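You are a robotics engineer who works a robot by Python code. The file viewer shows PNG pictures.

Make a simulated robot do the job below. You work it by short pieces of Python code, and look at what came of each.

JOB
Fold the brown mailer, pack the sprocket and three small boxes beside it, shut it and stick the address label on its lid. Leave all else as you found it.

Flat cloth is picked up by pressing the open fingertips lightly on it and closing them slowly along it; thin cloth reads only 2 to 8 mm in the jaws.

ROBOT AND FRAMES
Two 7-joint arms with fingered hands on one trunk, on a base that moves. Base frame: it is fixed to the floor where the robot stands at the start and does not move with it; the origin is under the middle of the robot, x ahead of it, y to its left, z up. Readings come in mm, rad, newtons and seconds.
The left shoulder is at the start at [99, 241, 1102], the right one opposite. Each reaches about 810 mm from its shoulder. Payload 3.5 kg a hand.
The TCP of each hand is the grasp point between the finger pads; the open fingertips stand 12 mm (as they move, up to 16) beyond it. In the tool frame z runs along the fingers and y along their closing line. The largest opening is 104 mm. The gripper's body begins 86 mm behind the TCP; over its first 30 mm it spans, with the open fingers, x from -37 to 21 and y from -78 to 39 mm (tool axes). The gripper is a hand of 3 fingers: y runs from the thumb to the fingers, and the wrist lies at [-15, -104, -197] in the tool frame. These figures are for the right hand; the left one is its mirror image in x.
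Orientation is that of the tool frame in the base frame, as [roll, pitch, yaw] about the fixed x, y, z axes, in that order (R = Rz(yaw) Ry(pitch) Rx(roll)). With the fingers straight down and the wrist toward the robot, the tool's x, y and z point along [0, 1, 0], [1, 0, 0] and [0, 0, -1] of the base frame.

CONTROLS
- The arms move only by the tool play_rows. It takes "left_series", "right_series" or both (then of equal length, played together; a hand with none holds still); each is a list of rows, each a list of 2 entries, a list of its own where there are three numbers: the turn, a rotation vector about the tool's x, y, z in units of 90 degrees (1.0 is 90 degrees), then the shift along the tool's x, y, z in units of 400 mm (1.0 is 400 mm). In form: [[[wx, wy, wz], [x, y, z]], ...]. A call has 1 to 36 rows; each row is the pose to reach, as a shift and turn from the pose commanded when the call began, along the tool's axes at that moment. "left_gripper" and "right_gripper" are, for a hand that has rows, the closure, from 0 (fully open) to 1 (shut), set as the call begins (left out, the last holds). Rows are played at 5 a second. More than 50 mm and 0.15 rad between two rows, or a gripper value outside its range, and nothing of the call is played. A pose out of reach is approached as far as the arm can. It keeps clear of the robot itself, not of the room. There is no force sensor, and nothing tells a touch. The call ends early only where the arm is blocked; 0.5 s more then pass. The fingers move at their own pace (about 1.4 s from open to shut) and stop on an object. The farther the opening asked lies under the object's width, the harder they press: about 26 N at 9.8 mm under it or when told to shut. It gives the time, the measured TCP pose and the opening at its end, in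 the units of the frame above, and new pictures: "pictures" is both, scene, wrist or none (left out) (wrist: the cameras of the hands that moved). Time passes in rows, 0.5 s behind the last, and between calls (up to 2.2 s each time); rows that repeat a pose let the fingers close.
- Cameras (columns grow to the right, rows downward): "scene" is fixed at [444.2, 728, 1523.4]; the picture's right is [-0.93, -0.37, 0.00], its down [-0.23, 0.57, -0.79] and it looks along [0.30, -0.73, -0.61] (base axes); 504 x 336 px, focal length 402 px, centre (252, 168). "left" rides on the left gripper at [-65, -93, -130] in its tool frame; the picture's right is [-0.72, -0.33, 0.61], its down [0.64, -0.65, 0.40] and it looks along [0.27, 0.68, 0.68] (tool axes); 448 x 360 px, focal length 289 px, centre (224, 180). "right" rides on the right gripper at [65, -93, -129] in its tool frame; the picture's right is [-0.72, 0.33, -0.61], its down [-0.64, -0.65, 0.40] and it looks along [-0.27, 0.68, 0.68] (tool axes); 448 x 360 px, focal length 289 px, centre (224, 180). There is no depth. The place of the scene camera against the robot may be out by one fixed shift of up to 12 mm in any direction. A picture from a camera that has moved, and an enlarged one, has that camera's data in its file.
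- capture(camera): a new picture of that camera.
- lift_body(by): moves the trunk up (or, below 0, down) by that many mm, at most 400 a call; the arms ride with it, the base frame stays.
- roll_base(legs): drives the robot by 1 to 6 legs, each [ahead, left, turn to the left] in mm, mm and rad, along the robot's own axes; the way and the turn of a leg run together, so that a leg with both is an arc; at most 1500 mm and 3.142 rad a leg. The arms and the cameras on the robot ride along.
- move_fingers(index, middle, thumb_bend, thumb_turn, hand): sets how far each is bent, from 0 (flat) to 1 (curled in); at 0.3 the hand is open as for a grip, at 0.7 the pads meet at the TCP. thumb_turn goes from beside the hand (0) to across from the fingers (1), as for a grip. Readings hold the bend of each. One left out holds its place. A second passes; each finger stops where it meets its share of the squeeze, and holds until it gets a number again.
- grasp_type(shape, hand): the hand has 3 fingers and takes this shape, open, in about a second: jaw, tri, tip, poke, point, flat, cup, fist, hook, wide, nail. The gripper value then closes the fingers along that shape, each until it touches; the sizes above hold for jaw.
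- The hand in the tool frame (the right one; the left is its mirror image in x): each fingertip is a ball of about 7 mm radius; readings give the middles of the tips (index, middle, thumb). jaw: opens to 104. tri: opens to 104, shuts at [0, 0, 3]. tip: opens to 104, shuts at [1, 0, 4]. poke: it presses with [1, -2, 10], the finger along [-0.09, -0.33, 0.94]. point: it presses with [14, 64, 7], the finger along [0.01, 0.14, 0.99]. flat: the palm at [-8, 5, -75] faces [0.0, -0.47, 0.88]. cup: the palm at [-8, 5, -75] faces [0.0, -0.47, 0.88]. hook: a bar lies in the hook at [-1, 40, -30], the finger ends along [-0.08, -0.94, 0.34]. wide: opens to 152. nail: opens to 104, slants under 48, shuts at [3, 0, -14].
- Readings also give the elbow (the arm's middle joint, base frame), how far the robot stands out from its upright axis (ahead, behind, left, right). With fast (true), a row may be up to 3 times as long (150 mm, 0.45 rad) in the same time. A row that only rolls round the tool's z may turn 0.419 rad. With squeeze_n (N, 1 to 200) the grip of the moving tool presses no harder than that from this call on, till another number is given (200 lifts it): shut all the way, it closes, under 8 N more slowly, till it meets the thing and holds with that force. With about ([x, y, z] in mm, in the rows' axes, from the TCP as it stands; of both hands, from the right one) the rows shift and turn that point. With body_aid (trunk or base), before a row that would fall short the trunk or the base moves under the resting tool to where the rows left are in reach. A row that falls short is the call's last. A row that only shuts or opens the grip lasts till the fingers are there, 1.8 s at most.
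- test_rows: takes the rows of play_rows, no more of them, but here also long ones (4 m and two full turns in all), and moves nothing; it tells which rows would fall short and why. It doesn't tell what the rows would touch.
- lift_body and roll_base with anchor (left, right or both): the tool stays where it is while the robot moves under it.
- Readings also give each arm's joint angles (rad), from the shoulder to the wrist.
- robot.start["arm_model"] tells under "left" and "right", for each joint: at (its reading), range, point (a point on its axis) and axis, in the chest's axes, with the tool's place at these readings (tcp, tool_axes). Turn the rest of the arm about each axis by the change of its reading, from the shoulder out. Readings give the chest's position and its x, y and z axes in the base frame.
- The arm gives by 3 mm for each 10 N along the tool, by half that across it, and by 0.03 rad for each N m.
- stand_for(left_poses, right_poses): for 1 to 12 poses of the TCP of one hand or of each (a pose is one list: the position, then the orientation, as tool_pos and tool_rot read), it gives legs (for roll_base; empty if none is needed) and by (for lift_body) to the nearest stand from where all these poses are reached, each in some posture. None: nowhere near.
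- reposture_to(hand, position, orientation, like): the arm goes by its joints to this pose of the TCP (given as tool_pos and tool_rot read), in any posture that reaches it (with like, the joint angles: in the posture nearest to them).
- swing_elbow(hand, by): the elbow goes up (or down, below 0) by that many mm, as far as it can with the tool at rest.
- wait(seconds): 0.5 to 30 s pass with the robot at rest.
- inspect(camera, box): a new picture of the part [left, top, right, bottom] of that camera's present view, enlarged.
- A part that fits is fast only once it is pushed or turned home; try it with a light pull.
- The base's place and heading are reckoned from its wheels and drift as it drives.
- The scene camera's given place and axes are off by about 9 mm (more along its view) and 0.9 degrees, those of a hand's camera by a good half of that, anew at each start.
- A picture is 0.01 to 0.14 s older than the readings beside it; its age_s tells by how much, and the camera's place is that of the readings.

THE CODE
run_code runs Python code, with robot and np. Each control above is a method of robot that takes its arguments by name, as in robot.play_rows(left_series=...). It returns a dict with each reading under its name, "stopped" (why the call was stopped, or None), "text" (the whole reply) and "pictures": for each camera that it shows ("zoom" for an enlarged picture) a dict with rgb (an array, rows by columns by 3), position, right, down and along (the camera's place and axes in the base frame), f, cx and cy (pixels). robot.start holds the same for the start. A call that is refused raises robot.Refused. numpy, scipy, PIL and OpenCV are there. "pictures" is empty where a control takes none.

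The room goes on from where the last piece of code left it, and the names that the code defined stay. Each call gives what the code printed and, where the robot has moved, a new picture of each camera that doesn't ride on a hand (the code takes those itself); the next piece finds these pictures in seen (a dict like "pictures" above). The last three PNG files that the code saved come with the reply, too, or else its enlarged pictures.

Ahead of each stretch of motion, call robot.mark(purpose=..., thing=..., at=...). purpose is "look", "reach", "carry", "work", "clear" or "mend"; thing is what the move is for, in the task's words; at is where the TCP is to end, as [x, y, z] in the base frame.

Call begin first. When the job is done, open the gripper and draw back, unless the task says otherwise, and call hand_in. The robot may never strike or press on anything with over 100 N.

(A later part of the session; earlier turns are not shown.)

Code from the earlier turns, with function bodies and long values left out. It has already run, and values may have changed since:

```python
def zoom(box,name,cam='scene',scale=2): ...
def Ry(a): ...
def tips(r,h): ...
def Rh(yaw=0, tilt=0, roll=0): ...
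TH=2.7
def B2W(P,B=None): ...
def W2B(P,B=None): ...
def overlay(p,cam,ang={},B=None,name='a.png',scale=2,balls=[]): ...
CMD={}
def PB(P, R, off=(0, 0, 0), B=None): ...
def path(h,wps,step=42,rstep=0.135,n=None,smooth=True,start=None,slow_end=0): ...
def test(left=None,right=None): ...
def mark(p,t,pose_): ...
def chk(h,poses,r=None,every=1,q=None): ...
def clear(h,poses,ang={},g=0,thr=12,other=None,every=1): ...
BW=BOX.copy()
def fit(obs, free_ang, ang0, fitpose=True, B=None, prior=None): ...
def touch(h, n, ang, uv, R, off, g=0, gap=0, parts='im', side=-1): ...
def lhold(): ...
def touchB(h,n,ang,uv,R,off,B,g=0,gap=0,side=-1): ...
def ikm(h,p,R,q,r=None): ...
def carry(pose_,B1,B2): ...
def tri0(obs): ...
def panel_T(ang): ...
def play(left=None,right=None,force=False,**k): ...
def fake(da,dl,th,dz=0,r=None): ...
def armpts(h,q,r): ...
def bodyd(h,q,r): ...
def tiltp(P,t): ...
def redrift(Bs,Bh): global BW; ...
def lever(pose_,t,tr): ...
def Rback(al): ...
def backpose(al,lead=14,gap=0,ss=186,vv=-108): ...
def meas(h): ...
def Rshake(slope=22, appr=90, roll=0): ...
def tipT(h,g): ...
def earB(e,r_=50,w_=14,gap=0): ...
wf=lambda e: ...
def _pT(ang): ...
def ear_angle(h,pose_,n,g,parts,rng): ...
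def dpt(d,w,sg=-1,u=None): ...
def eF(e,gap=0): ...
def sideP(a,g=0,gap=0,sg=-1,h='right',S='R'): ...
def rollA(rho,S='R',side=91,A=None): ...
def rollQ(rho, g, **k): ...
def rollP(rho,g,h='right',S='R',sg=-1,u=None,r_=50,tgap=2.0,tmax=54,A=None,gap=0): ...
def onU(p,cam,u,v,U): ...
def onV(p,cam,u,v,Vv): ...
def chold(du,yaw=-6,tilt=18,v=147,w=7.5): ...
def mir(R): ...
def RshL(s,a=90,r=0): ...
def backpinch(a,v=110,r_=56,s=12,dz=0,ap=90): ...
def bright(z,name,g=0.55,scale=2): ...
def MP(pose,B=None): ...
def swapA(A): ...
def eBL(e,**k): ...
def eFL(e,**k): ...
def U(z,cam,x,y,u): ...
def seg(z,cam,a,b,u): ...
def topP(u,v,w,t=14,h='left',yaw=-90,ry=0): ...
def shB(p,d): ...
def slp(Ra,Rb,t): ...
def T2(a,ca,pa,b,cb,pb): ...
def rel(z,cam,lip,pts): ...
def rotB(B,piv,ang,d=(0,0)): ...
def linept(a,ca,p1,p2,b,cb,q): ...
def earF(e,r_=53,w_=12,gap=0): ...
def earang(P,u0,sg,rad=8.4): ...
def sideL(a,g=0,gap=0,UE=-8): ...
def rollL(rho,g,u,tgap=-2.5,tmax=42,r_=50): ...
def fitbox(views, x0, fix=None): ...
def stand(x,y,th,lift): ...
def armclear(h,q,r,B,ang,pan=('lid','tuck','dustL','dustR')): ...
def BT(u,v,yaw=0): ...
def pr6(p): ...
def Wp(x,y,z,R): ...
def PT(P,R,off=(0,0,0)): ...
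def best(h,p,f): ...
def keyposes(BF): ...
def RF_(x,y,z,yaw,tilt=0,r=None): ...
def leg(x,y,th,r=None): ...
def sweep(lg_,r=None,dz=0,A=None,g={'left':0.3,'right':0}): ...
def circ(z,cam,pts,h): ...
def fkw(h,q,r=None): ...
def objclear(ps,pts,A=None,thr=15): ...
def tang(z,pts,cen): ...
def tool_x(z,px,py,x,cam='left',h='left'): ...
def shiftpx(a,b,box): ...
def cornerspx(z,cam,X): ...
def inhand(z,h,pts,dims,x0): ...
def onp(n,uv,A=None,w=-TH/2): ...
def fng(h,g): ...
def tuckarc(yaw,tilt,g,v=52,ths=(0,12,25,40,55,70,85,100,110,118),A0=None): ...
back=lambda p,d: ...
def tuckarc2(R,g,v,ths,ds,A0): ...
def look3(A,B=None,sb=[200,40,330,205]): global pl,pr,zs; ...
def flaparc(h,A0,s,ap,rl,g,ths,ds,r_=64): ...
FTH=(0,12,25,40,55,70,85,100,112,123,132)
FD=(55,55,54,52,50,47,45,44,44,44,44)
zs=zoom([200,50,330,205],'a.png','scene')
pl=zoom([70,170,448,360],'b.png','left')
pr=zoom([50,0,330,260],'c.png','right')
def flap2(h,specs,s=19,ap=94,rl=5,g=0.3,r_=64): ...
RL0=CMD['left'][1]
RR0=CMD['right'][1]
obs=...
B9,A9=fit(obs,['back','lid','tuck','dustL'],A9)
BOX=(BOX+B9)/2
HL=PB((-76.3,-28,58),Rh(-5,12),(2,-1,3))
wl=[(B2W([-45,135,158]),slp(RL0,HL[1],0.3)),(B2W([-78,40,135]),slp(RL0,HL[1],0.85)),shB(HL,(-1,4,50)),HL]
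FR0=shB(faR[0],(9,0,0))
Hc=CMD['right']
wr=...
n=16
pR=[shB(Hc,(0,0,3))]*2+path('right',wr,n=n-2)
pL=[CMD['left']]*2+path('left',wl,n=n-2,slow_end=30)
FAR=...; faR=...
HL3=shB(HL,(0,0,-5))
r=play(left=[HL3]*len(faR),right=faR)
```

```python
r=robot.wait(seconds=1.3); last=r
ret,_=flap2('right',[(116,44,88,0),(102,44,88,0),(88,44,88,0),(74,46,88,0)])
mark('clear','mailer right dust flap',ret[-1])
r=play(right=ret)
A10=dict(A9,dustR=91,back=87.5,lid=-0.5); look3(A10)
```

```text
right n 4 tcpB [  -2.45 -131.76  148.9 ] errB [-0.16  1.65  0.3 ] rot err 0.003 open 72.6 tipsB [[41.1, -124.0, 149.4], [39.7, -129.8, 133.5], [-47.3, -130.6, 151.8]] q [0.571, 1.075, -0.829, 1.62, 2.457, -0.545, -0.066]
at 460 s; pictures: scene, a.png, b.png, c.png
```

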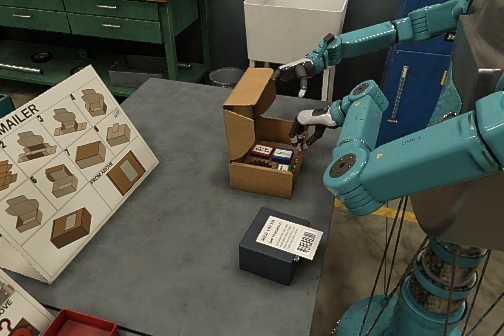

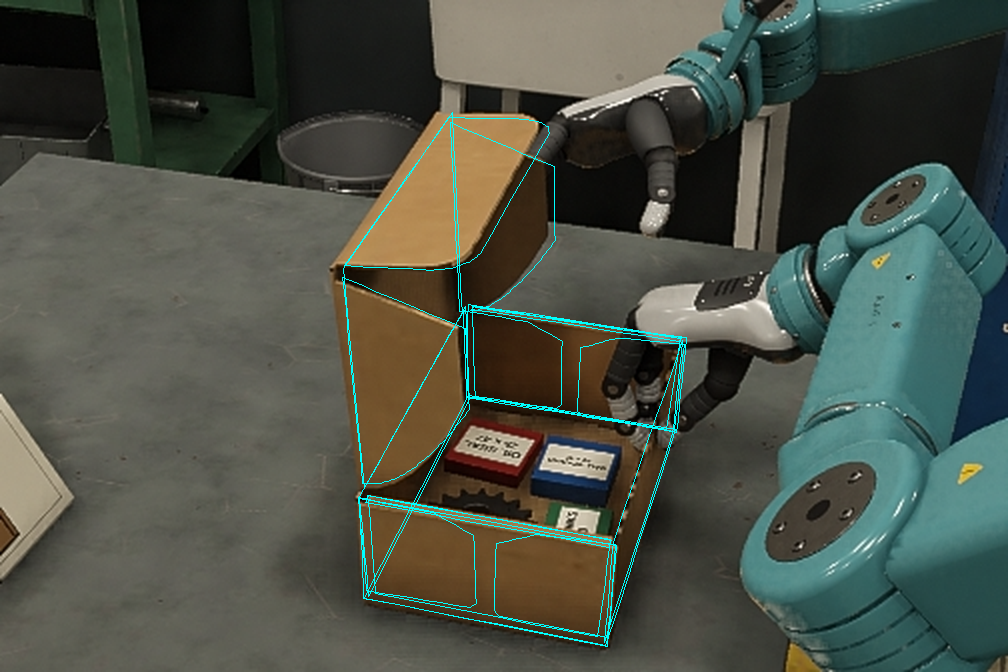

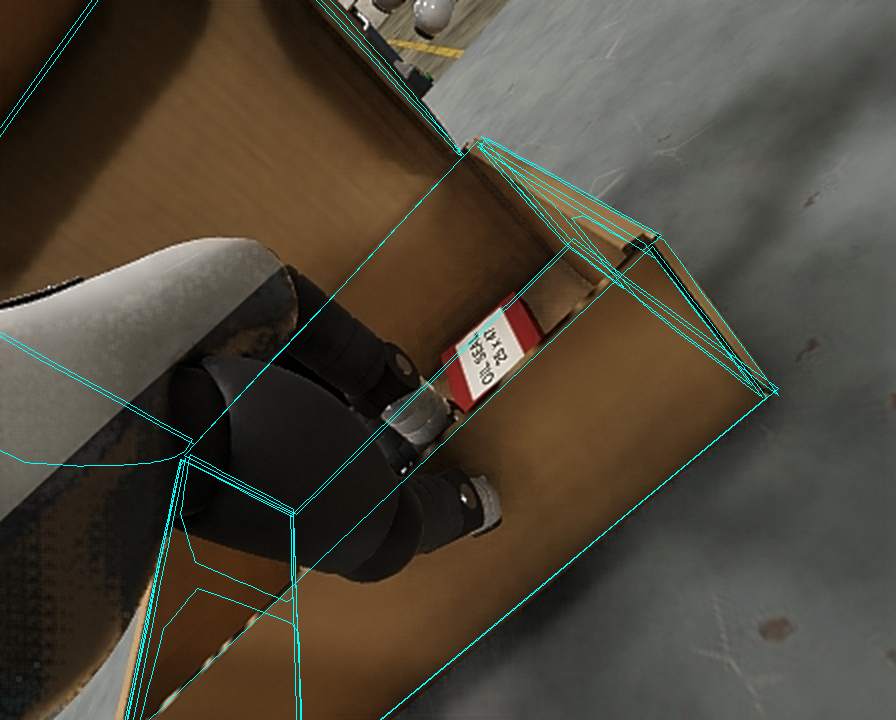

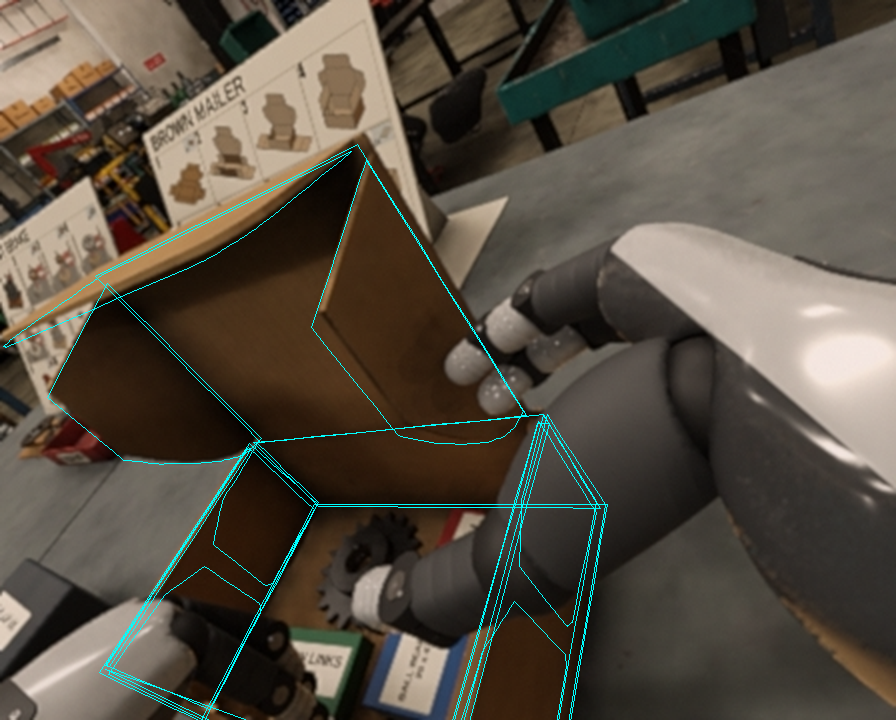

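```python
A10.update(back=87,lid=-2,dustR=92)
def Aal(al,tuck=87,bk=90): return dict(A10,back=bk,lid=180-al-bk,tuck=tuck)
TIP=np.array([-2.5,2,4.])
def lidpose(al,r_=124,v=-25,R=None,bk=90,gap=0):
    R=Rh(85,0,0) if R is None else R
    return touch('right','lid',Aal(al,bk=bk),(154+r_,v),R,TIP,g=1,gap=gap,parts=('i','m','t'))
als=(95,85,75,68,58,48,38,28,15,0)
for R,nm in ((Rh(85,0),'y85'),(Ry(8)@Rh(80,5),'lean')):
    lp=[lidpose(a,R=R) for a in als]; m,bd,q=best('right',lp[0],last); print(nm)
    for a,p_ in zip(als,lp):
        q,m=ikm('right',*p_,q,last); print('  ',a,np.round(W2B(p_[0])),np.round(q,2),round(m,2))
    clear('right',lp,[Aal(a) for a in als],g=1,thr=10); clear('right',lp[:5],[Aal(a) for a in als],g=1,thr=30,other=([meas('left')],1.0))
print('left hand vs lid'); clear('left',[meas('left')]*5,[Aal(a) for a in (75,70,66,62,58)],g=1,thr=30)
TIPL=np.array([2.5,4,5.])
def guide(al,th,d,v=38,R=None,gap=0):
    R=Rh(-40,35) if R is None else R
    return touch('left','tuck',Aal(al,th),(301.5+d,v),R,TIPL,g=1,gap=gap,parts=('i','m','t'))
sp=[(38,87,55),(37,98,54),(36,108,53),(30,108,48),(24,107,38)]
for R in (Rh(-40,35),Rh(-60,30,0),Ry(-25)@Rh(-75,10)):
    gp=[guide(*s_,R=R) for s_ in sp]; m,bd,q=best('left',gp[0],last); print('guide')
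    for s_,p_ in zip(sp,gp):
        q,m=ikm('left',*p_,q,last); print('  ',s_,np.round(W2B(p_[0])),np.round(q,2),round(m,2),round(bodyd('left',q,last)),'tuck tip',np.round(onp('tuck',(373,0),Aal(*s_[:2]),-TH)))
    clear('left',gp,[Aal(*s_[:2]) for s_ in sp],g=1,thr=14,other=([lidpose(s_[0]) for s_ in sp],1.0))
```

```text
y85
   95 [105. -27. 202.] [ 1.41  0.3  -1.04  0.85  1.65 -1.42 -1.05] 0.59
   85 [ 79. -27. 205.] [ 1.37  0.41 -1.05  1.09  1.66 -1.39 -0.92] 0.61
   75 [ 57. -27. 204.] [ 1.34  0.48 -1.07  1.25  1.67 -1.37 -0.84] 0.64
   68 [ 42. -27. 201.] [ 1.32  0.53 -1.08  1.35  1.67 -1.34 -0.79] 0.67
   58 [ 21. -27. 193.] [ 1.29  0.58 -1.1   1.47  1.66 -1.3  -0.73] 0.7
   48 [  1. -27. 182.] [ 1.25  0.63 -1.11  1.57  1.65 -1.26 -0.69] 0.74
   38 [-16. -27. 167.] [ 1.21  0.67 -1.13  1.66  1.62 -1.22 -0.66] 0.78
   28 [-30. -27. 149.] [ 1.17  0.7  -1.14  1.71  1.59 -1.18 -0.64] 0.8
   15 [-43. -27. 122.] [ 1.11  0.72 -1.16  1.75  1.55 -1.13 -0.64] 0.76
   0 [-50. -27.  88.] [ 1.04  0.72 -1.18  1.74  1.51 -1.07 -0.67] 0.78
r 0 ['lid/i -0', 'tuck/i 1']
r 1 ['lid/i -0', 'tuck/i 1']
r 2 ['lid/i -0', 'tuck/i 5']
r 3 ['lid/i -0', 'tuck/i 7']
r 4 ['lid/i -0', 'tuck/i 8']
r 5 ['lid/i -0', 'tuck/i 10']
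r 6 ['lid/i -0']
r 7 ['lid/i -0']
r 8 ['lid/i -0', 'tuck/i 10']
r 9 ['lid/i -0', 'tuck/i 9']
r 0 ['lid/i -0', 'tuck/i 1']
r 1 ['lid/i -0', 'tuck/i 1']
r 2 ['lid/i -0', 'tuck/i 5']
r 3 ['lid/i -0', 'tuck/i 7']
r 4 ['lid/i -0', 'tuck/i 8']
lean
   95 [101. -27. 202.] [ 1.41  0.27 -0.99  0.72  1.7  -1.46 -1.01] 0.55
   85 [ 79. -27. 205.] [ 1.35  0.38 -1.    0.97  1.71 -1.43 -0.88] 0.58
   75 [ 57. -27. 204.] [ 1.31  0.46 -1.01  1.15  1.72 -1.4  -0.79] 0.61
   68 [ 41. -27. 201.] [ 1.28  0.51 -1.02  1.26  1.73 -1.37 -0.74] 0.64
   58 [ 20. -27. 193.] [ 1.24  0.57 -1.03  1.39  1.72 -1.33 -0.68] 0.68
   48 [  1. -27. 181.] [ 1.2   0.62 -1.04  1.5   1.71 -1.29 -0.64] 0.72
   38 [-16. -27. 166.] [ 1.15  0.66 -1.05  1.58  1.69 -1.25 -0.62] 0.76
   28 [-30. -27. 148.] [ 1.11  0.69 -1.06  1.64  1.67 -1.21 -0.61] 0.8
   15 [-43. -27. 121.] [ 1.04  0.71 -1.08  1.67  1.64 -1.15 -0.62] 0.84
   0 [-50. -27.  89.] [ 0.98  0.7  -1.09  1.65  1.61 -1.11 -0.66] 0.86
r 0 ['lid/t -0', 'tuck/t 1']
r 1 ['lid/i -0', 'tuck/t 5']
r 2 ['lid/i -0', 'tuck/i 7']
r 3 ['lid/i -0', 'tuck/i 9']
r 4 ['lid/i -0', 'tuck/i 10']
r 5 ['lid/i -0']
r 6 ['lid/i -0']
r 7 ['lid/i -0']
r 8 ['lid/t -0', 'tuck/i 10']
r 9 ['lid/m -0']
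r 0 ['lid/t -0', 'tuck/t 1']
r 1 ['lid/i -0', 'tuck/t 5']
r 2 ['lid/i -0', 'tuck/i 7']
r 3 ['lid/i -0', 'tuck/i 9']
r 4 ['lid/i -0', 'tuck/i 10']
left hand vs lid
l 0 ['front/t -3']
l 1 ['front/t -3']
l 2 ['front/t -3', 'tuck/palm2 24']
l 3 ['front/t -3', 'tuck/palm2 12']
l 4 ['front/t -3', 'tuck/palm2 1']
guide
   (38, 87, 55) [-91.  40. 135.] [ 0.91  0.55 -1.56  2.22 -0.32 -1.02  1.28] 0.29 264 tuck tip [-88.   0. 114.]
   (37, 98, 54) [-85.  40. 126.] [ 0.85  0.55 -1.52  2.19 -0.33 -0.97  1.25] 0.33 269 tuck tip [-77.   0. 103.]
   (36, 108, 53) [-79.  40. 119.] [ 0.81  0.55 -1.48  2.15 -0.33 -0.93  1.22] 0.36 275 tuck tip [-66.   0.  95.]
   (30, 108, 48) [-82.  40. 108.] [ 0.75  0.54 -1.45  2.13 -0.36 -0.9   1.2 ] 0.38 272 tuck tip [-67.   0.  80.]
   (24, 107, 38) [-85.  40. 102.] [ 0.7   0.54 -1.42  2.12 -0.38 -0.88  1.17] 0.39 270 tuck tip [-68.   0.  65.]
l 0 ['tuck/m -0']
l 1 ['tuck/m -0']
l 2 ['lid/m 10', 'tuck/m -0']
l 3 ['lid/m 5', 'tuck/m -0']
l 4 ['lid/m 2', 'tuck/m -0']
guide
   (38, 87, 55) [-91.  42. 136.] [ 1.32  0.64 -1.83  2.14 -0.07 -0.56  1.34] 0.37 333 tuck tip [-88.   0. 114.]
   (37, 98, 54) [-85.  42. 127.] [ 1.25  0.64 -1.77  2.1  -0.04 -0.53  1.26] 0.41 338 tuck tip [-77.   0. 103.]
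   (36, 108, 53) [-79.  42. 120.] [ 1.19  0.64 -1.72  2.07 -0.01 -0.5   1.19] 0.45 344 tuck tip [-66.   0.  95.]
   (30, 108, 48) [-82.  42. 109.] [ 1.12  0.64 -1.68  2.05 -0.01 -0.49  1.13] 0.46 341 tuck tip [-67.   0.  80.]
   (24, 107, 38) [-86.  42. 103.] [ 1.07  0.64 -1.64  2.05  0.   -0.49  1.08] 0.46 338 tuck tip [-68.   0.  65.]
l 0 ['tuck/m -0']
l 1 ['tuck/m -0']
l 2 ['lid/m 8', 'tuck/m -0']
l 3 ['lid/m 3', 'tuck/m -0']
l 4 ['lid/m 1', 'tuck/m -0']
guide
   (38, 87, 55) [-89.  42. 135.] [ 1.67  0.43 -2.1   2.17  0.08 -0.74  1.11] 0.34 312 tuck tip [-88.   0. 114.]
   (37, 98, 54) [-83.  42. 126.] [ 1.55  0.47 -2.    2.14  0.13 -0.72  0.95] 0.37 318 tuck tip [-77.   0. 103.]
   (36, 108, 53) [-77.  42. 119.] [ 1.46  0.5  -1.92  2.11  0.17 -0.71  0.82] 0.41 323 tuck tip [-66.   0.  95.]
   (30, 108, 48) [-81.  42. 108.] [ 1.35  0.51 -1.85  2.1   0.18 -0.72  0.72] 0.42 320 tuck tip [-67.   0.  80.]
   (24, 107, 38) [-83.  42. 103.] [ 1.27  0.53 -1.78  2.09  0.19 -0.73  0.64] 0.42 318 tuck tip [-68.   0.  65.]
l 0 ['tuck/m -0']
l 1 ['tuck/m -0']
l 2 ['tuck/m -0']
l 3 ['tuck/m -0']
l 4 ['lid/m 10', 'tuck/m -0']
at 460 s; pictures: none, as the robot has not moved
```

```python
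RLid=Ry(4)@Rh(83,3)
L0=shB(lidpose(95,R=RLid,bk=87),(7,0,0))
RR0=CMD['right'][1]
wr=[(B2W([18,-168,175]),slp(RR0,L0[1],0.15)),(B2W([85,-150,225]),slp(RR0,L0[1],0.55)),(B2W([122,-80,228]),slp(RR0,L0[1],0.9)),L0]
pR=path('right',wr,slow_end=30); gs=list(np.clip(0.3+np.arange(1,len(pR)+1)*0.12,0,1))
test(right=pR); clear('right',pR,A10,g=gs,thr=20,other=([meas('left')],1.0)); clear('right',pR[:6],A10,g=0.3,thr=20); chk('right',pR,every=3);
```

```text
TEST 0 15 every row is in reach
right fingertips at the last pose, as now bent (base frame): [[826.0, -73.0, 1053.0], [843.0, -74.0, 1052.0], [829.0, -161.0, 1050.0]]
r 8 ['lid/i 17', 'dustR/i 18']
r 9 ['lid/i 8', 'tuck/i 13', 'dustR/i 11']
r 10 ['lid/i 9', 'tuck/i 10', 'dustR/i 13']
r 11 ['lid/i 14', 'tuck/i 15', 'dustR/t 18']
r 12 ['lid/i 15', 'tuck/i 17']
r 13 ['lid/i 10', 'tuck/i 12']
r 14 ['lid/i 7', 'tuck/i 8']
r 5 ['lid/i 17', 'dustR/i 18']
0 tcp [   7. -155.  162.] wrist [ -72. -354.  227.] elb [-345. -398.  271.] q [ 0.54  1.   -0.62  1.51  2.28 -0.78 -0.05] m0.58 j5 
3 tcp [  41. -167.  196.] wrist [   1. -368.  286.] elb [-278. -354.  263.] q [ 0.78  0.76 -0.43  1.21  1.95 -1.26 -0.2 ] m0.75 j6 
6 tcp [  78. -154.  223.] wrist [  69. -343.  343.] elb [-207. -311.  310.] q [ 1.12  0.59 -0.54  0.88  1.81 -1.5  -0.52] m0.51 j6 
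9 tcp [ 106. -128.  227.] wrist [ 116. -291.  379.] elb [-161. -256.  366.] q [ 1.38  0.4  -0.71  0.52  1.71 -1.59 -0.92] m0.42 j6 
12 tcp [122. -71. 226.] wrist [ 138. -200.  408.] elb [-142. -196.  396.] q [ 1.51  0.2  -0.82  0.38  1.6  -1.57 -1.19] m0.34 j4 
14 tcp [114. -27. 202.] wrist [ 128. -143.  393.] elb [-145. -197.  369.] q [ 1.42  0.21 -0.91  0.63  1.59 -1.49 -1.12] m0.52 j6
at 460 s; pictures: scene
```

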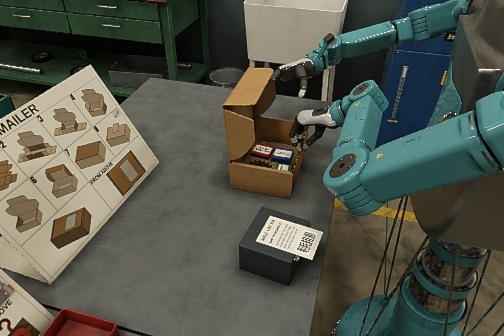

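```python
RLid=Ry(2)@Rh(80,3)
L0=shB(lidpose(95,R=RLid,bk=87),(7,0,0))
wr=[(B2W([12,-168,185]),slp(RR0,L0[1],0.2)),(B2W([60,-140,252]),slp(RR0,L0[1],0.6)),(B2W([110,-55,252]),slp(RR0,L0[1],0.93)),shB(L0,(3,-4,22)),L0]
pR=path('right',wr,slow_end=30); gs=list(np.clip(0.3+np.arange(1,len(pR)+1)*0.12,0,1))
test(right=pR); clear('right',pR,A10,g=gs,thr=15,other=([meas('left')],1.0)); clear('right',pR[:7],A10,g=0.3,thr=15); chk('right',pR,every=3);
```

```text
TEST 0 15 every row is in reach
right fingertips at the last pose, as now bent (base frame): [[828.0, -73.0, 1053.0], [845.0, -74.0, 1052.0], [827.0, -161.0, 1050.0]]
r 13 ['lid/i 10', 'tuck/i 12']
r 14 ['lid/t 7', 'tuck/t 8']
0 tcp [   2. -151.  162.] wrist [ -77. -350.  228.] elb [-348. -401.  273.] q [ 0.53  1.01 -0.63  1.54  2.28 -0.75 -0.04] m0.59 j5 
3 tcp [  22. -167.  204.] wrist [ -21. -366.  297.] elb [-299. -370.  264.] q [ 0.71  0.83 -0.41  1.36  1.96 -1.2  -0.15] m0.80 j6 
6 tcp [  49. -150.  247.] wrist [  35. -335.  372.] elb [-236. -341.  300.] q [ 1.02  0.71 -0.52  1.2   1.83 -1.43 -0.35] m0.57 j6 
9 tcp [  81. -114.  252.] wrist [  82. -272.  410.] elb [-188. -299.  342.] q [ 1.27  0.56 -0.73  1.    1.75 -1.5  -0.66] m0.50 j6 
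12 tcp [113. -46. 247.] wrist [ 116. -169.  433.] elb [-151. -231.  379.] q [ 1.45  0.32 -0.93  0.79  1.66 -1.48 -0.94] m0.53 j6 
14 tcp [114. -27. 202.] wrist [ 116. -142.  393.] elb [-151. -219.  361.] q [ 1.4   0.29 -0.99  0.79  1.64 -1.4  -1.02] m0.61 j6
at 460 s; pictures: scene
```

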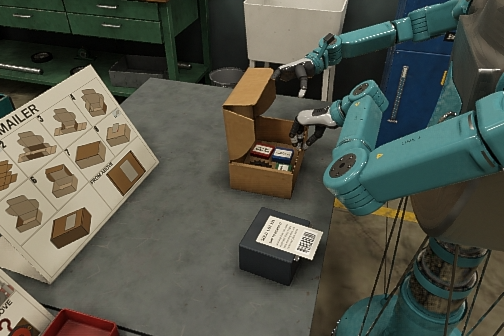

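```python
mark('reach','mailer lid',L0)
r=play(right=pR,rg=1.0,squeeze_n=200)
lp=[lidpose(a,R=RLid) for a in (92,85,77,70,67)]
mark('work','mailer lid',lidpose(0,R=RLid))
r=play(right=lp); print(W2B(meas('left')[0]))
look3(Aal(68),sb=[205,65,325,205])
```

```text
right n 15 tcpB [115.11 -26.94 203.8 ] errB [ 0.77 -0.2   1.88] rot err 0.003 open 0.0 tipsB [[109.5, -23.3, 201.5], [123.1, -28.1, 200.1], [114.4, -30.8, 201.7]] q [1.426, 0.3, -1.066, 0.789, 1.712, -1.368, -1.018]
right n 5 tcpB [ 40.93 -26.44 199.5 ] errB [ 1.78  0.3  -0.64] rot err 0.005 open 0.0 tipsB [[34.2, -22.6, 196.4], [47.6, -27.1, 196.5], [39.7, -28.9, 197.9]] q [1.307, 0.574, -1.101, 1.391, 1.702, -1.262, -0.709]
[-75.56 -32.73  58.8 ]
at 465 s; pictures: scene, a.png, b.png, c.png
```

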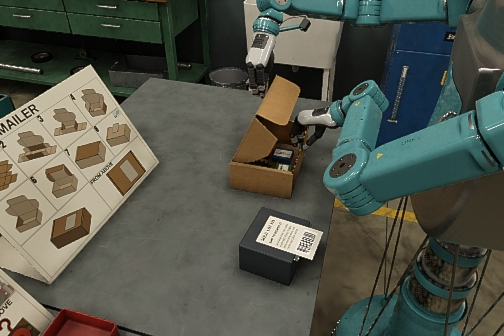

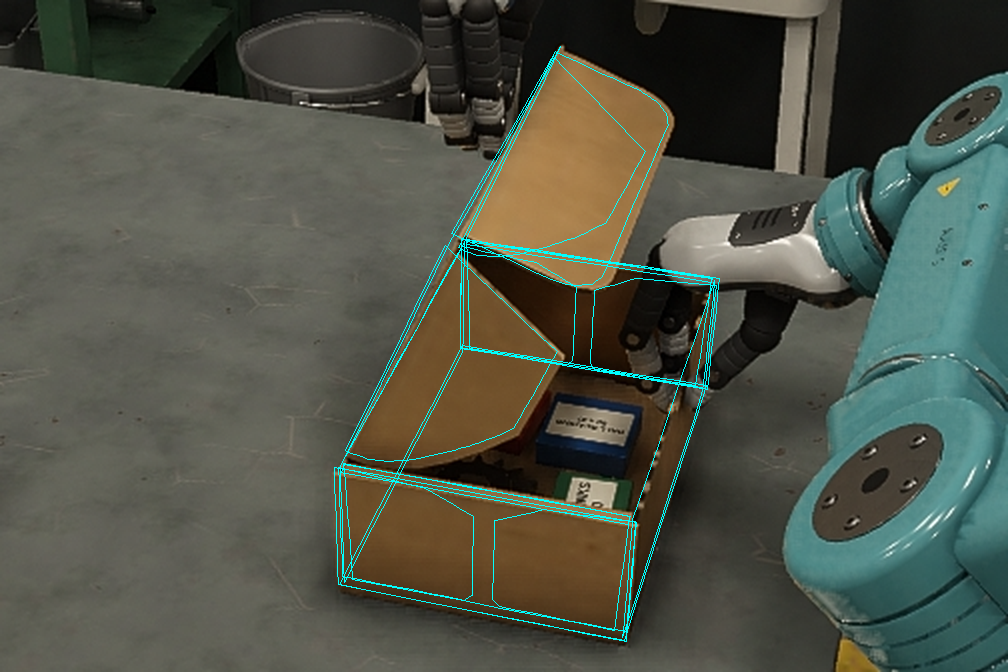

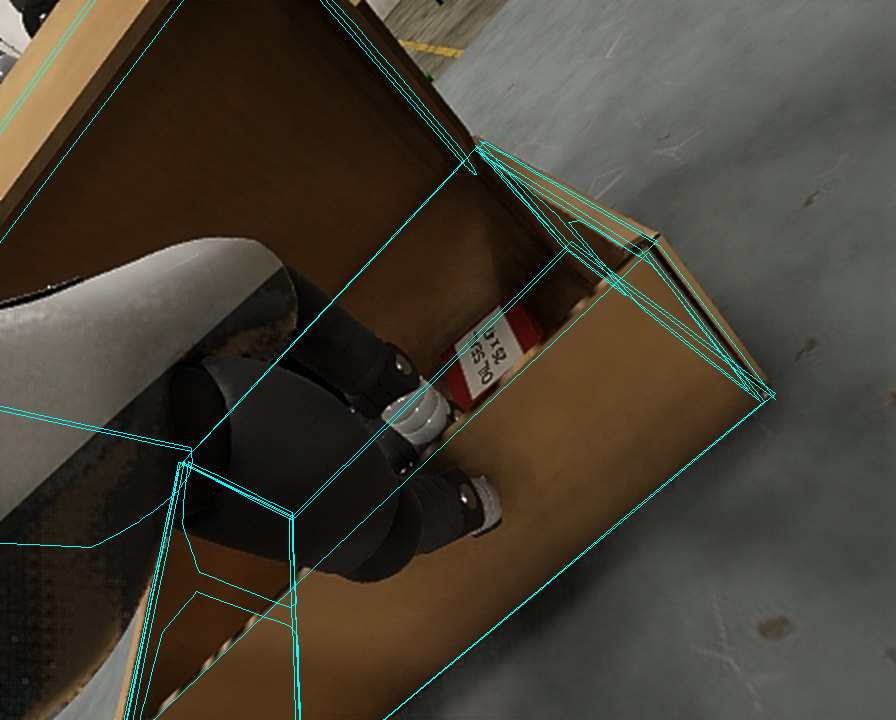

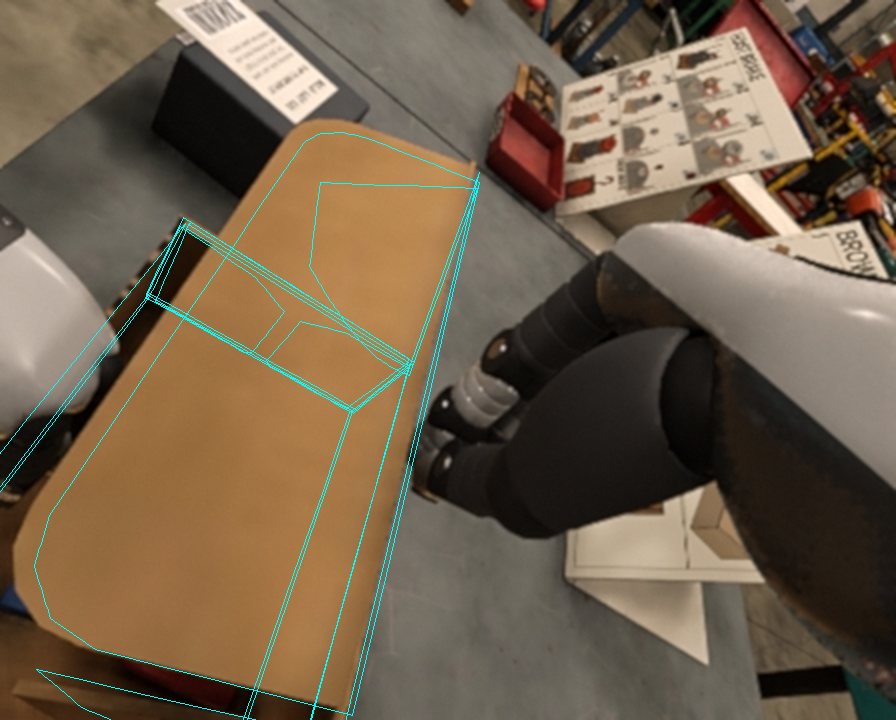

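```python
z1=zoom([220,135,275,180],'a.png','scene'); bright(z1,'a.png',0.6)
z2=zoom([190,20,340,140],'b.png','left'); bright(z2,'b.png',0.45)
z3=zoom([0,260,200,360],'c.png','right'); bright(z3,'c.png',0.5)
```

```text
at 465 s; pictures: a.png, b.png, c.png
```

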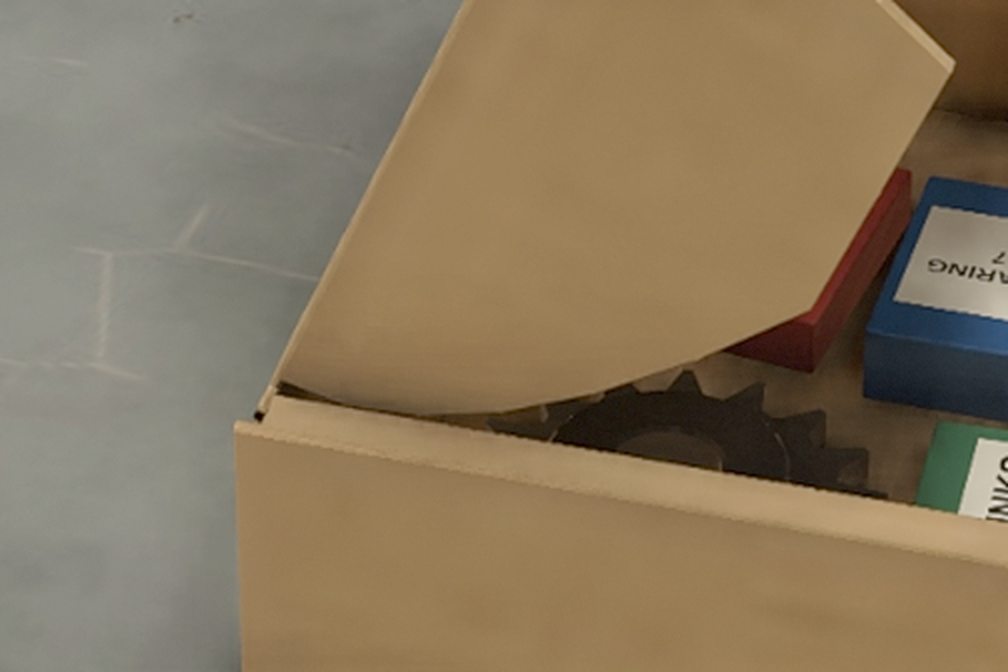

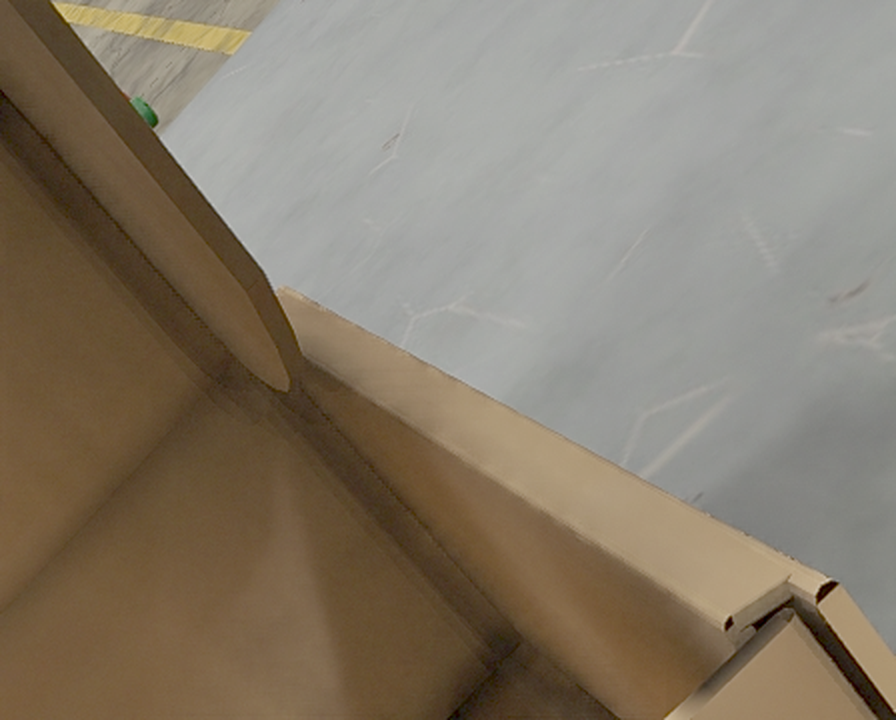

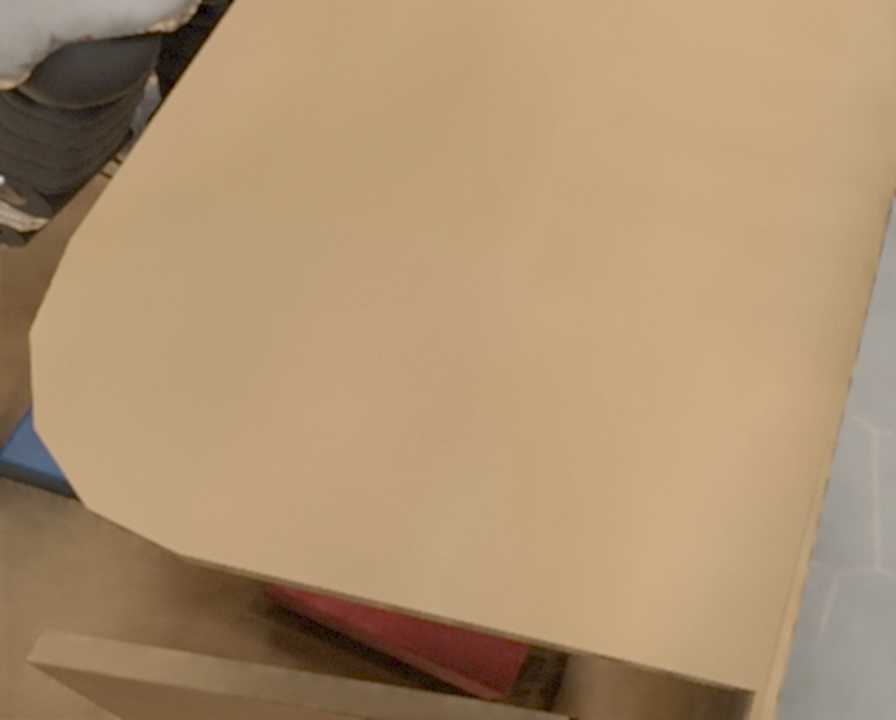

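```python
RG=Ry(-25)@Rh(-75,10)
Lc=CMD['left']
w1=[PB((-85,-28,62),Rh(-8,17)),PB((-90,-22,80),Rh(-14,24)),PB((-100,-8,100),Rh(-22,27))]
p1=[shB(Lc,(-2,0,5))]+path('left',w1,start=shB(Lc,(-2,0,5)),step=18)
clear('left',p1,Aal(66),g=0.75,thr=20,other=([meas('right')],1.0))
G0=guide(38,87,55,R=RG); GP=shB(G0,(-18,0,10))
w2=[(B2W([-115,20,125]),slp(w1[-1][1],GP[1],0.55)),GP]
p2=path('left',w2,start=p1[-1]); n=len(p2); als=np.linspace(67,39,n+1)[1:]; lp=[lidpose(a,R=RLid) for a in als]
print('--',n); clear('left',p2,[Aal(a) for a in als],g=0.9,thr=22,other=(lp,1.0))
test(left=p1+p2); chk('left',p1+p2,every=2);
```

```text
l 0 ['front/i 10']
l 1 ['front/i 1']
l 2 ['front/i -1']
l 3 ['front/i 11']
-- 8
l 2 ['tuck/m 20']
l 3 ['tuck/m 18']
l 4 ['tuck/m 14']
l 5 ['tuck/m 10']
l 6 ['tuck/m 14']
l 7 ['tuck/m 19']
TEST 13 0 every row is in reach
left fingertips at the last pose, as now bent (base frame): [[601.0, -75.0, 991.0], [615.0, -68.0, 999.0], [602.0, -62.0, 992.0]]
0 tcp [-78. -30.  61.] wrist [-219.   -2.  232.] elb [-223.  276.  207.] q [ 0.85 -0.07 -1.49  1.65 -0.08 -1.66  1.43] m0.33 j2 
2 tcp [-89. -24.  76.] wrist [-253.   29.  218.] elb [-247.  307.  181.] q [ 0.73  0.03 -1.49  1.81 -0.35 -1.56  1.32] m0.43 j2 
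4 tcp [-100.   -8.  100.] wrist [-264.   74.  228.] elb [-267.  347.  166.] q [ 0.64  0.16 -1.42  2.01 -0.42 -1.42  1.14] m0.51 j4 
6 tcp [-111.    5.  111.] wrist [-261.  107.  242.] elb [-267.  378.  171.] q [ 0.65  0.26 -1.38  2.13 -0.31 -1.31  0.9 ] m0.38 j4 
8 tcp [-115.   18.  123.] wrist [-249.  136.  258.] elb [-254.  407.  187.] q [ 0.71  0.36 -1.36  2.21 -0.13 -1.21  0.69] m0.30 j4 
10 tcp [-113.   30.  134.] wrist [-228.  160.  276.] elb [-234.  433.  215.] q [ 0.83  0.45 -1.36  2.25  0.1  -1.1   0.48] m0.26 j4 
12 tcp [-107.   42.  145.] wrist [-200.  178.  295.] elb [-213.  454.  252.] q [ 0.97  0.53 -1.38  2.25  0.38 -0.98  0.25] m0.27 j4
at 465 s; pictures: scene
```

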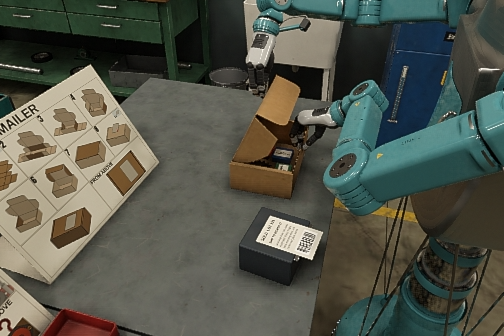

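```python
w1=[PB((-80,-28,66),Rh(-10,17)),PB((-83,-22,86),Rh(-18,22)),PB((-100,-8,104),Rh(-28,24))]
p1=[shB(Lc,(-1,0,5))]+path('left',w1,start=shB(Lc,(-1,0,5)),step=18)
clear('left',p1,Aal(66),g=0.75,thr=24,other=([meas('right')],1.0))
w2=[(B2W([-120,20,125]),slp(w1[-1][1],GP[1],0.55)),GP]
p2=path('left',w2,start=p1[-1]); n=len(p2); als=np.linspace(67,39,n+1)[1:]; lp=[lidpose(a,R=RLid) for a in als]
print('--',n); clear('left',p2,[Aal(a) for a in als],g=0.9,thr=22,other=(lp,1.0))
test(left=p1+p2)
```

```text
l 0 ['front/i 11', 'tuck/palm2 23']
l 1 ['front/i 7']
l 2 ['front/i 7', 'tuck/m 21']
l 3 ['front/i 16', 'tuck/m 20']
-- 7
l 3 ['tuck/m 21']
l 4 ['tuck/m 16']
l 5 ['tuck/m 14']
l 6 ['tuck/m 19']
TEST 12 0 every row is in reach
left fingertips at the last pose, as now bent (base frame): [[601.0, -75.0, 991.0], [615.0, -68.0, 999.0], [602.0, -62.0, 992.0]]
at 465 s; pictures: scene
```

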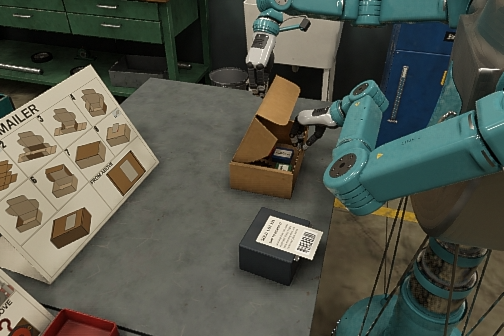

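```python
mark('clear','mailer front wall',p1[-1])
r=play(left=[shB(Lc,(0,0,3))]+p1,lg=0.75)
mark('work','mailer lid',lp[-1])
r=play(left=p2,right=lp,lg=1.0)
look3(Aal(38),sb=[205,75,325,205])
```

```text
left n 6 tcpB [-99.43  -7.6  105.3 ] errB [0.57 0.4  1.3 ] rot err 0.001 open 26.0 tipsB [[-84.5, -22.2, 109.6], [-76.8, -7.2, 109.7], [-115.2, 1.0, 93.8]] q [1.004, 0.222, -1.667, 2.054, -0.141, -1.429, 1.391]
left n 7 tcpB [-110.17   42.92  142.1 ] errB [-3.33  0.92 -2.53] rot err 0.008 open 0.0 tipsB [[-113.6, 37.9, 136.1], [-101.5, 46.9, 144.0], [-109.6, 44.7, 140.0]] q [1.47, 0.508, -1.89, 2.253, 0.199, -0.838, 0.815]
right n 7 tcpB [-10.44 -25.86 173.7 ] errB [4.27 0.88 5.81] rot err 0.010 open 0.0 tipsB [[-16.3, -23.9, 169.8], [-1.6, -25.9, 170.2], [-10.8, -29.1, 171.8]] q [1.218, 0.709, -1.14, 1.667, 1.656, -1.15, -0.586]
at 469 s; pictures: scene, a.png, b.png, c.png
```

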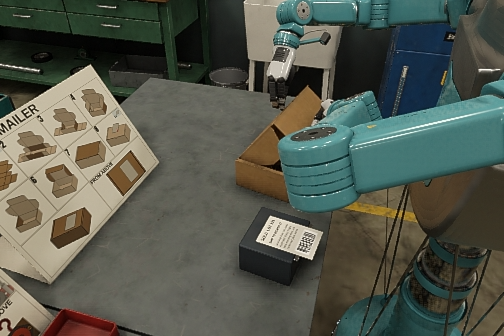

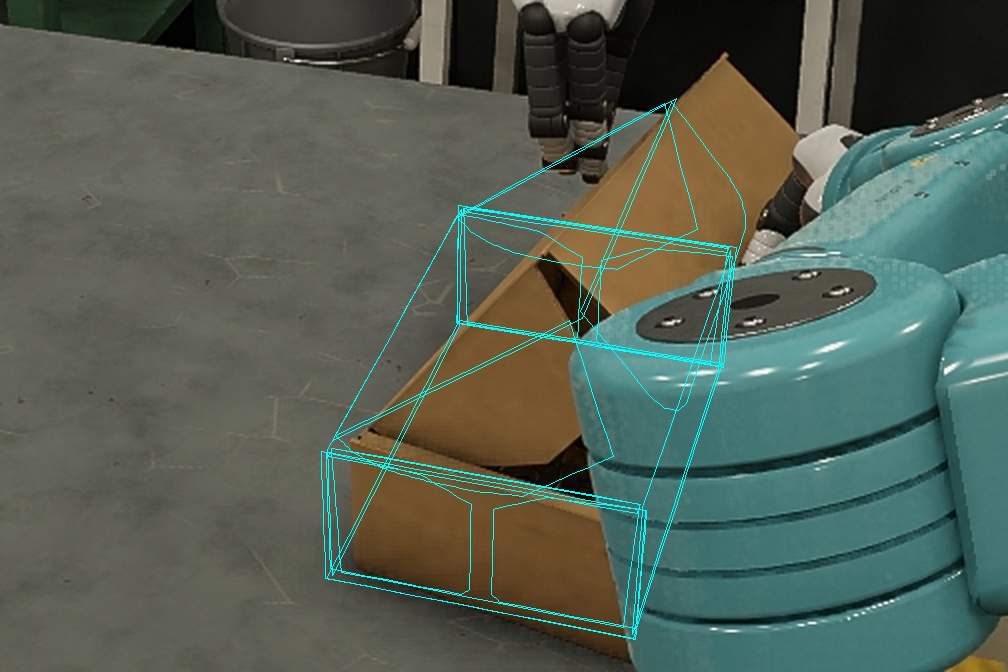

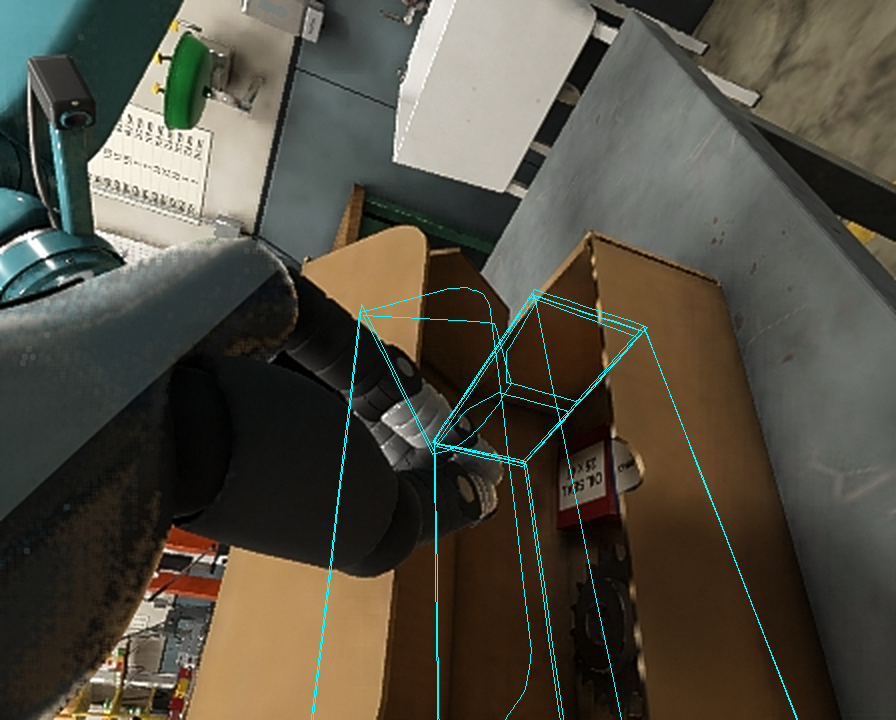

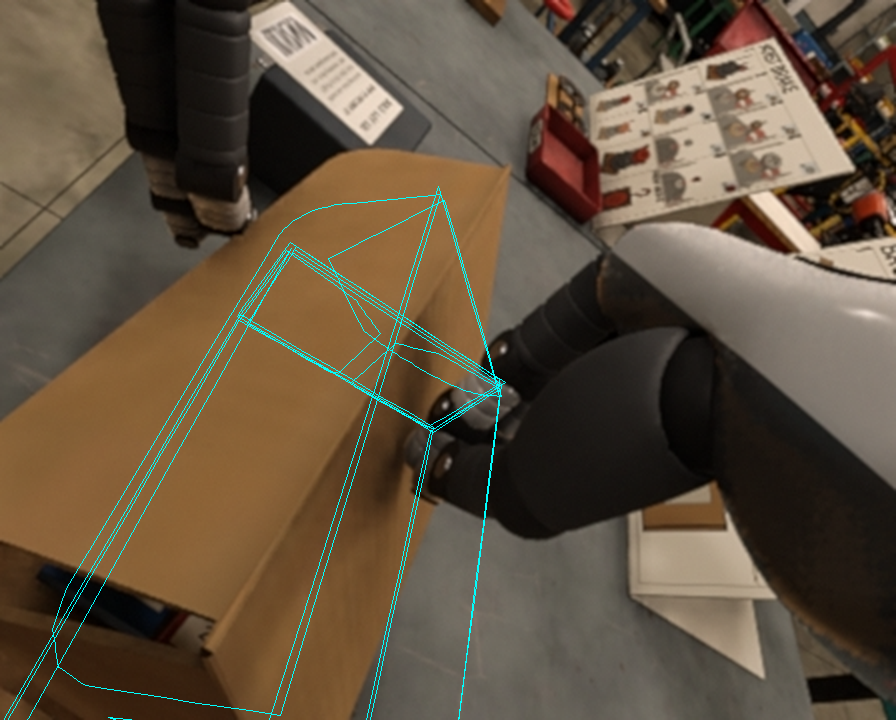

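```python
z1=zoom([225,135,295,200],'a.png','scene'); bright(z1,'a.png',0.6)
z2=zoom([195,105,330,235],'b.png','left'); bright(z2,'b.png',0.45)
z3=zoom([0,240,170,360],'c.png','right'); bright(z3,'c.png',0.5)
```

```text
at 469 s; pictures: a.png, b.png, c.png
```

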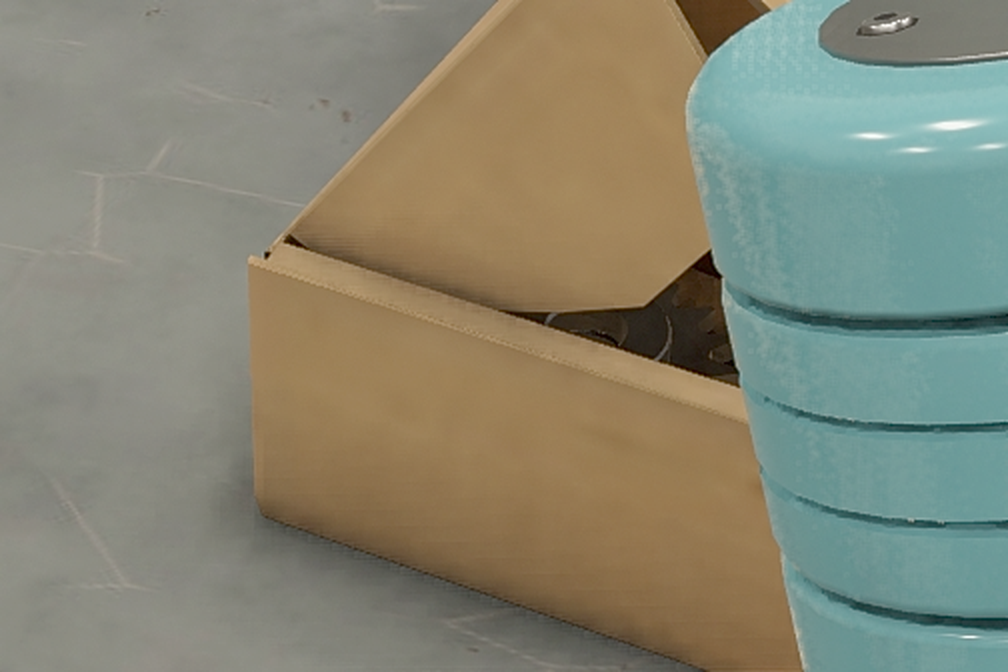

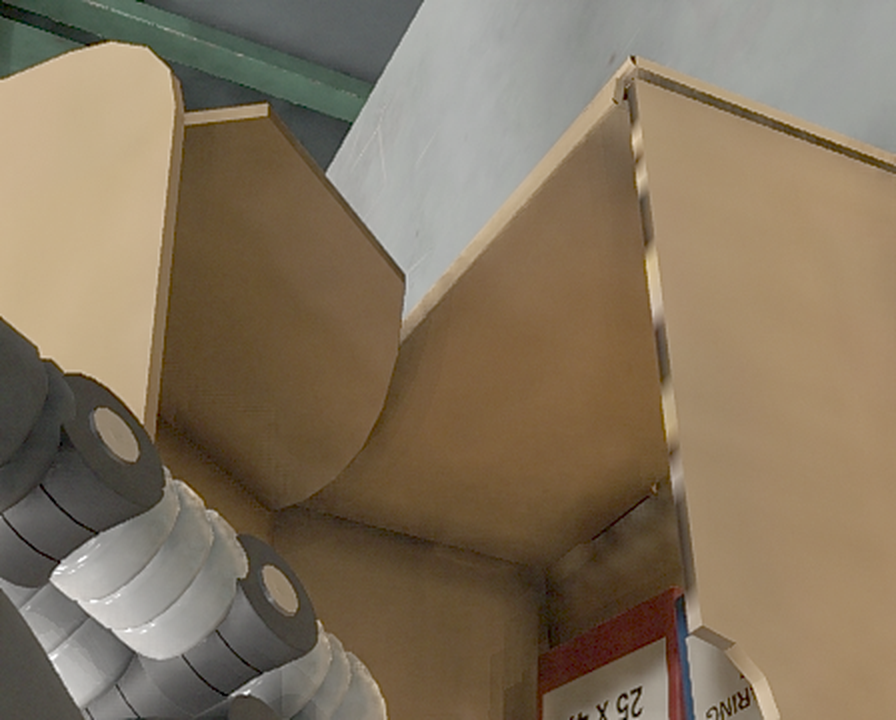

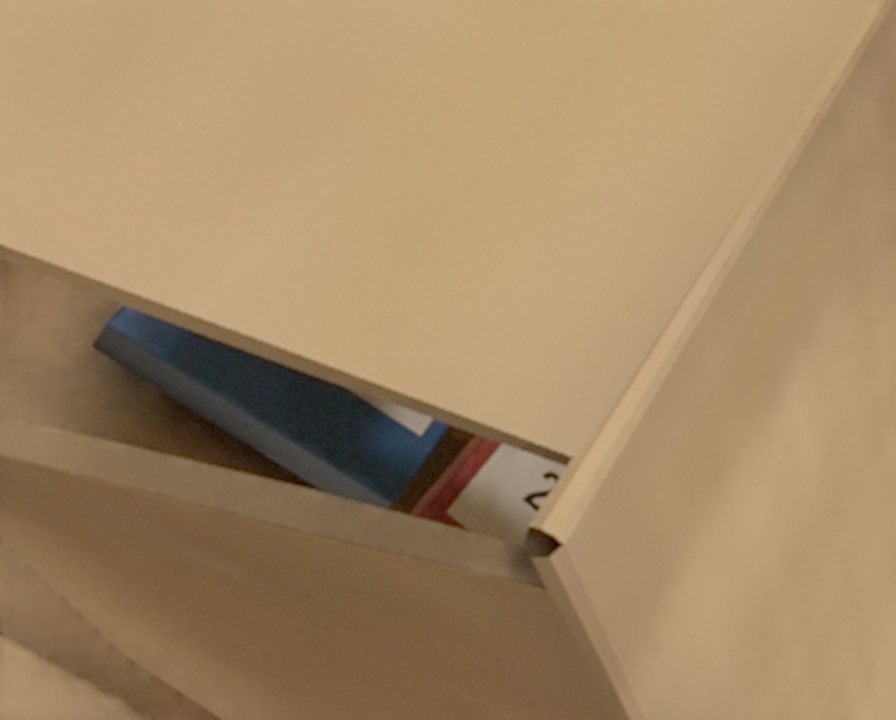

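```python
obs=[(z1,'scene',262,514,'base',(77.5,121,-2.7)),(z1,'scene',700,668,'base',[(77.5,121,-2.7),(-77.5,121,-2.7)]),(z1,'scene',248,259,'sideL',(77.5,197,-2.7)),(z1,'scene',647,306,'dustL',(218.5,175,-2.7)),
(zs,'scene',546,252,'lid',(301.5,106,-1.3)),(zs,'scene',725,53,'lid',(301.5,-106,-1.3)),
(z2,'left',633,57,'sideR',(-77.5,-197,-2.7)),(z2,'left',268,112,'dustR',(271,-175,-1.3)),(z2,'left',403,280,'dustR',(218.5,-175,-1.3)),(z2,'left',547,566,'base',(75,-110)),(z2,'left',176,74,'tuck',(373,-80,-2.7)),(z2,'left',143,43,'tuck',(370,-90,-2.7)),
(pl,'left',723,282,'base',(-77.5,-121,-2.7)),(pl,'left',836,718,'base',[(-78,100,-2),(-78,-100,-2)]),(pl,'left',385,718,'tuck',[(373,80,-2.7),(373,-80,-2.7)]),(pl,'left',648,718,'front',[(-154,100,-1.3),(-154,-100,-1.3)]),
(z3,'right',541,543,'lid',(301.5,-106,-1.3)),(pr,'right',509,167,'lid',(301.5,106,-1.3)),(pr,'right',100,333,'tuck',[(373,80,-2.7),(373,-80,-2.7)])]
B11,A11=fit(obs,['back','lid','tuck','dustL','dustR'],Aal(57),B=BOX+[-25,0,-10,0]); print(W2B([B11[0],B11[1],B11[3]]),B11[2]-BOX[2])
Bold=BOX.copy(); BOX=B11.copy()
clear('left',[meas('left')],A11,g=1,thr=20); clear('right',[meas('right')],A11,g=1,thr=20)
T=panel_T(A11); print((W2B(tips(last,'left'))-T['tuck'][1])@T['tuck'][0]-[301.5,0,0]); print((W2B(tips(last,'right'))-T['lid'][1])@T['lid'][0]-[154,0,0])
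print([np.round(W2B(B2W([u,v,0]),BW)) for u in (-78,78) for v in (-121,121)])
overlay(zs,'scene',A11,None,'a.png'); overlay(pl,'left',A11,None,'b.png'); overlay(pr,'right',A11,None,'c.png')
```

```text
B [ 682.29 -102.63   -5.84  852.8 ] in table frame [25.52 79.21  0.  ] -11.312968096051758 {'back': 93.1, 'lid': 31.9, 'tuck': 88.0, 'dustL': 87.8, 'dustR': 90.6} res [-2.11 -0.32  0.19 -0.02 -1.11  0.2   0.19 -0.38  0.03  0.71  0.02  0.15 -0.68  2.59  0.04  3.14  0.01 -0.53  0.96 -0.24  1.55  3.08  0.36 -2.02 -2.93 -2.25
  1.38 -1.67  1.81  1.48  2.39 -1.31 -1.32]
[-31.42   0.18   0.  ] -11.174923677234737
l 0 ['tuck/m -7']
r 0 ['lid/i 2']
[[96.5  21.05  8.46]
 [83.74 32.27  7.31]
 [92.23 28.55  6.57]]
[[107.13 -20.65 -11.89]
 [ 98.94 -19.77 -24.22]
 [105.06 -24.68 -18.28]]
[array([-75., -24.,   0.]), array([-27., 213.,   0.]), array([ 78., -55.,   0.]), array([126., 183.,   0.])]
at 469 s; pictures: a.png, b.png, c.png
```

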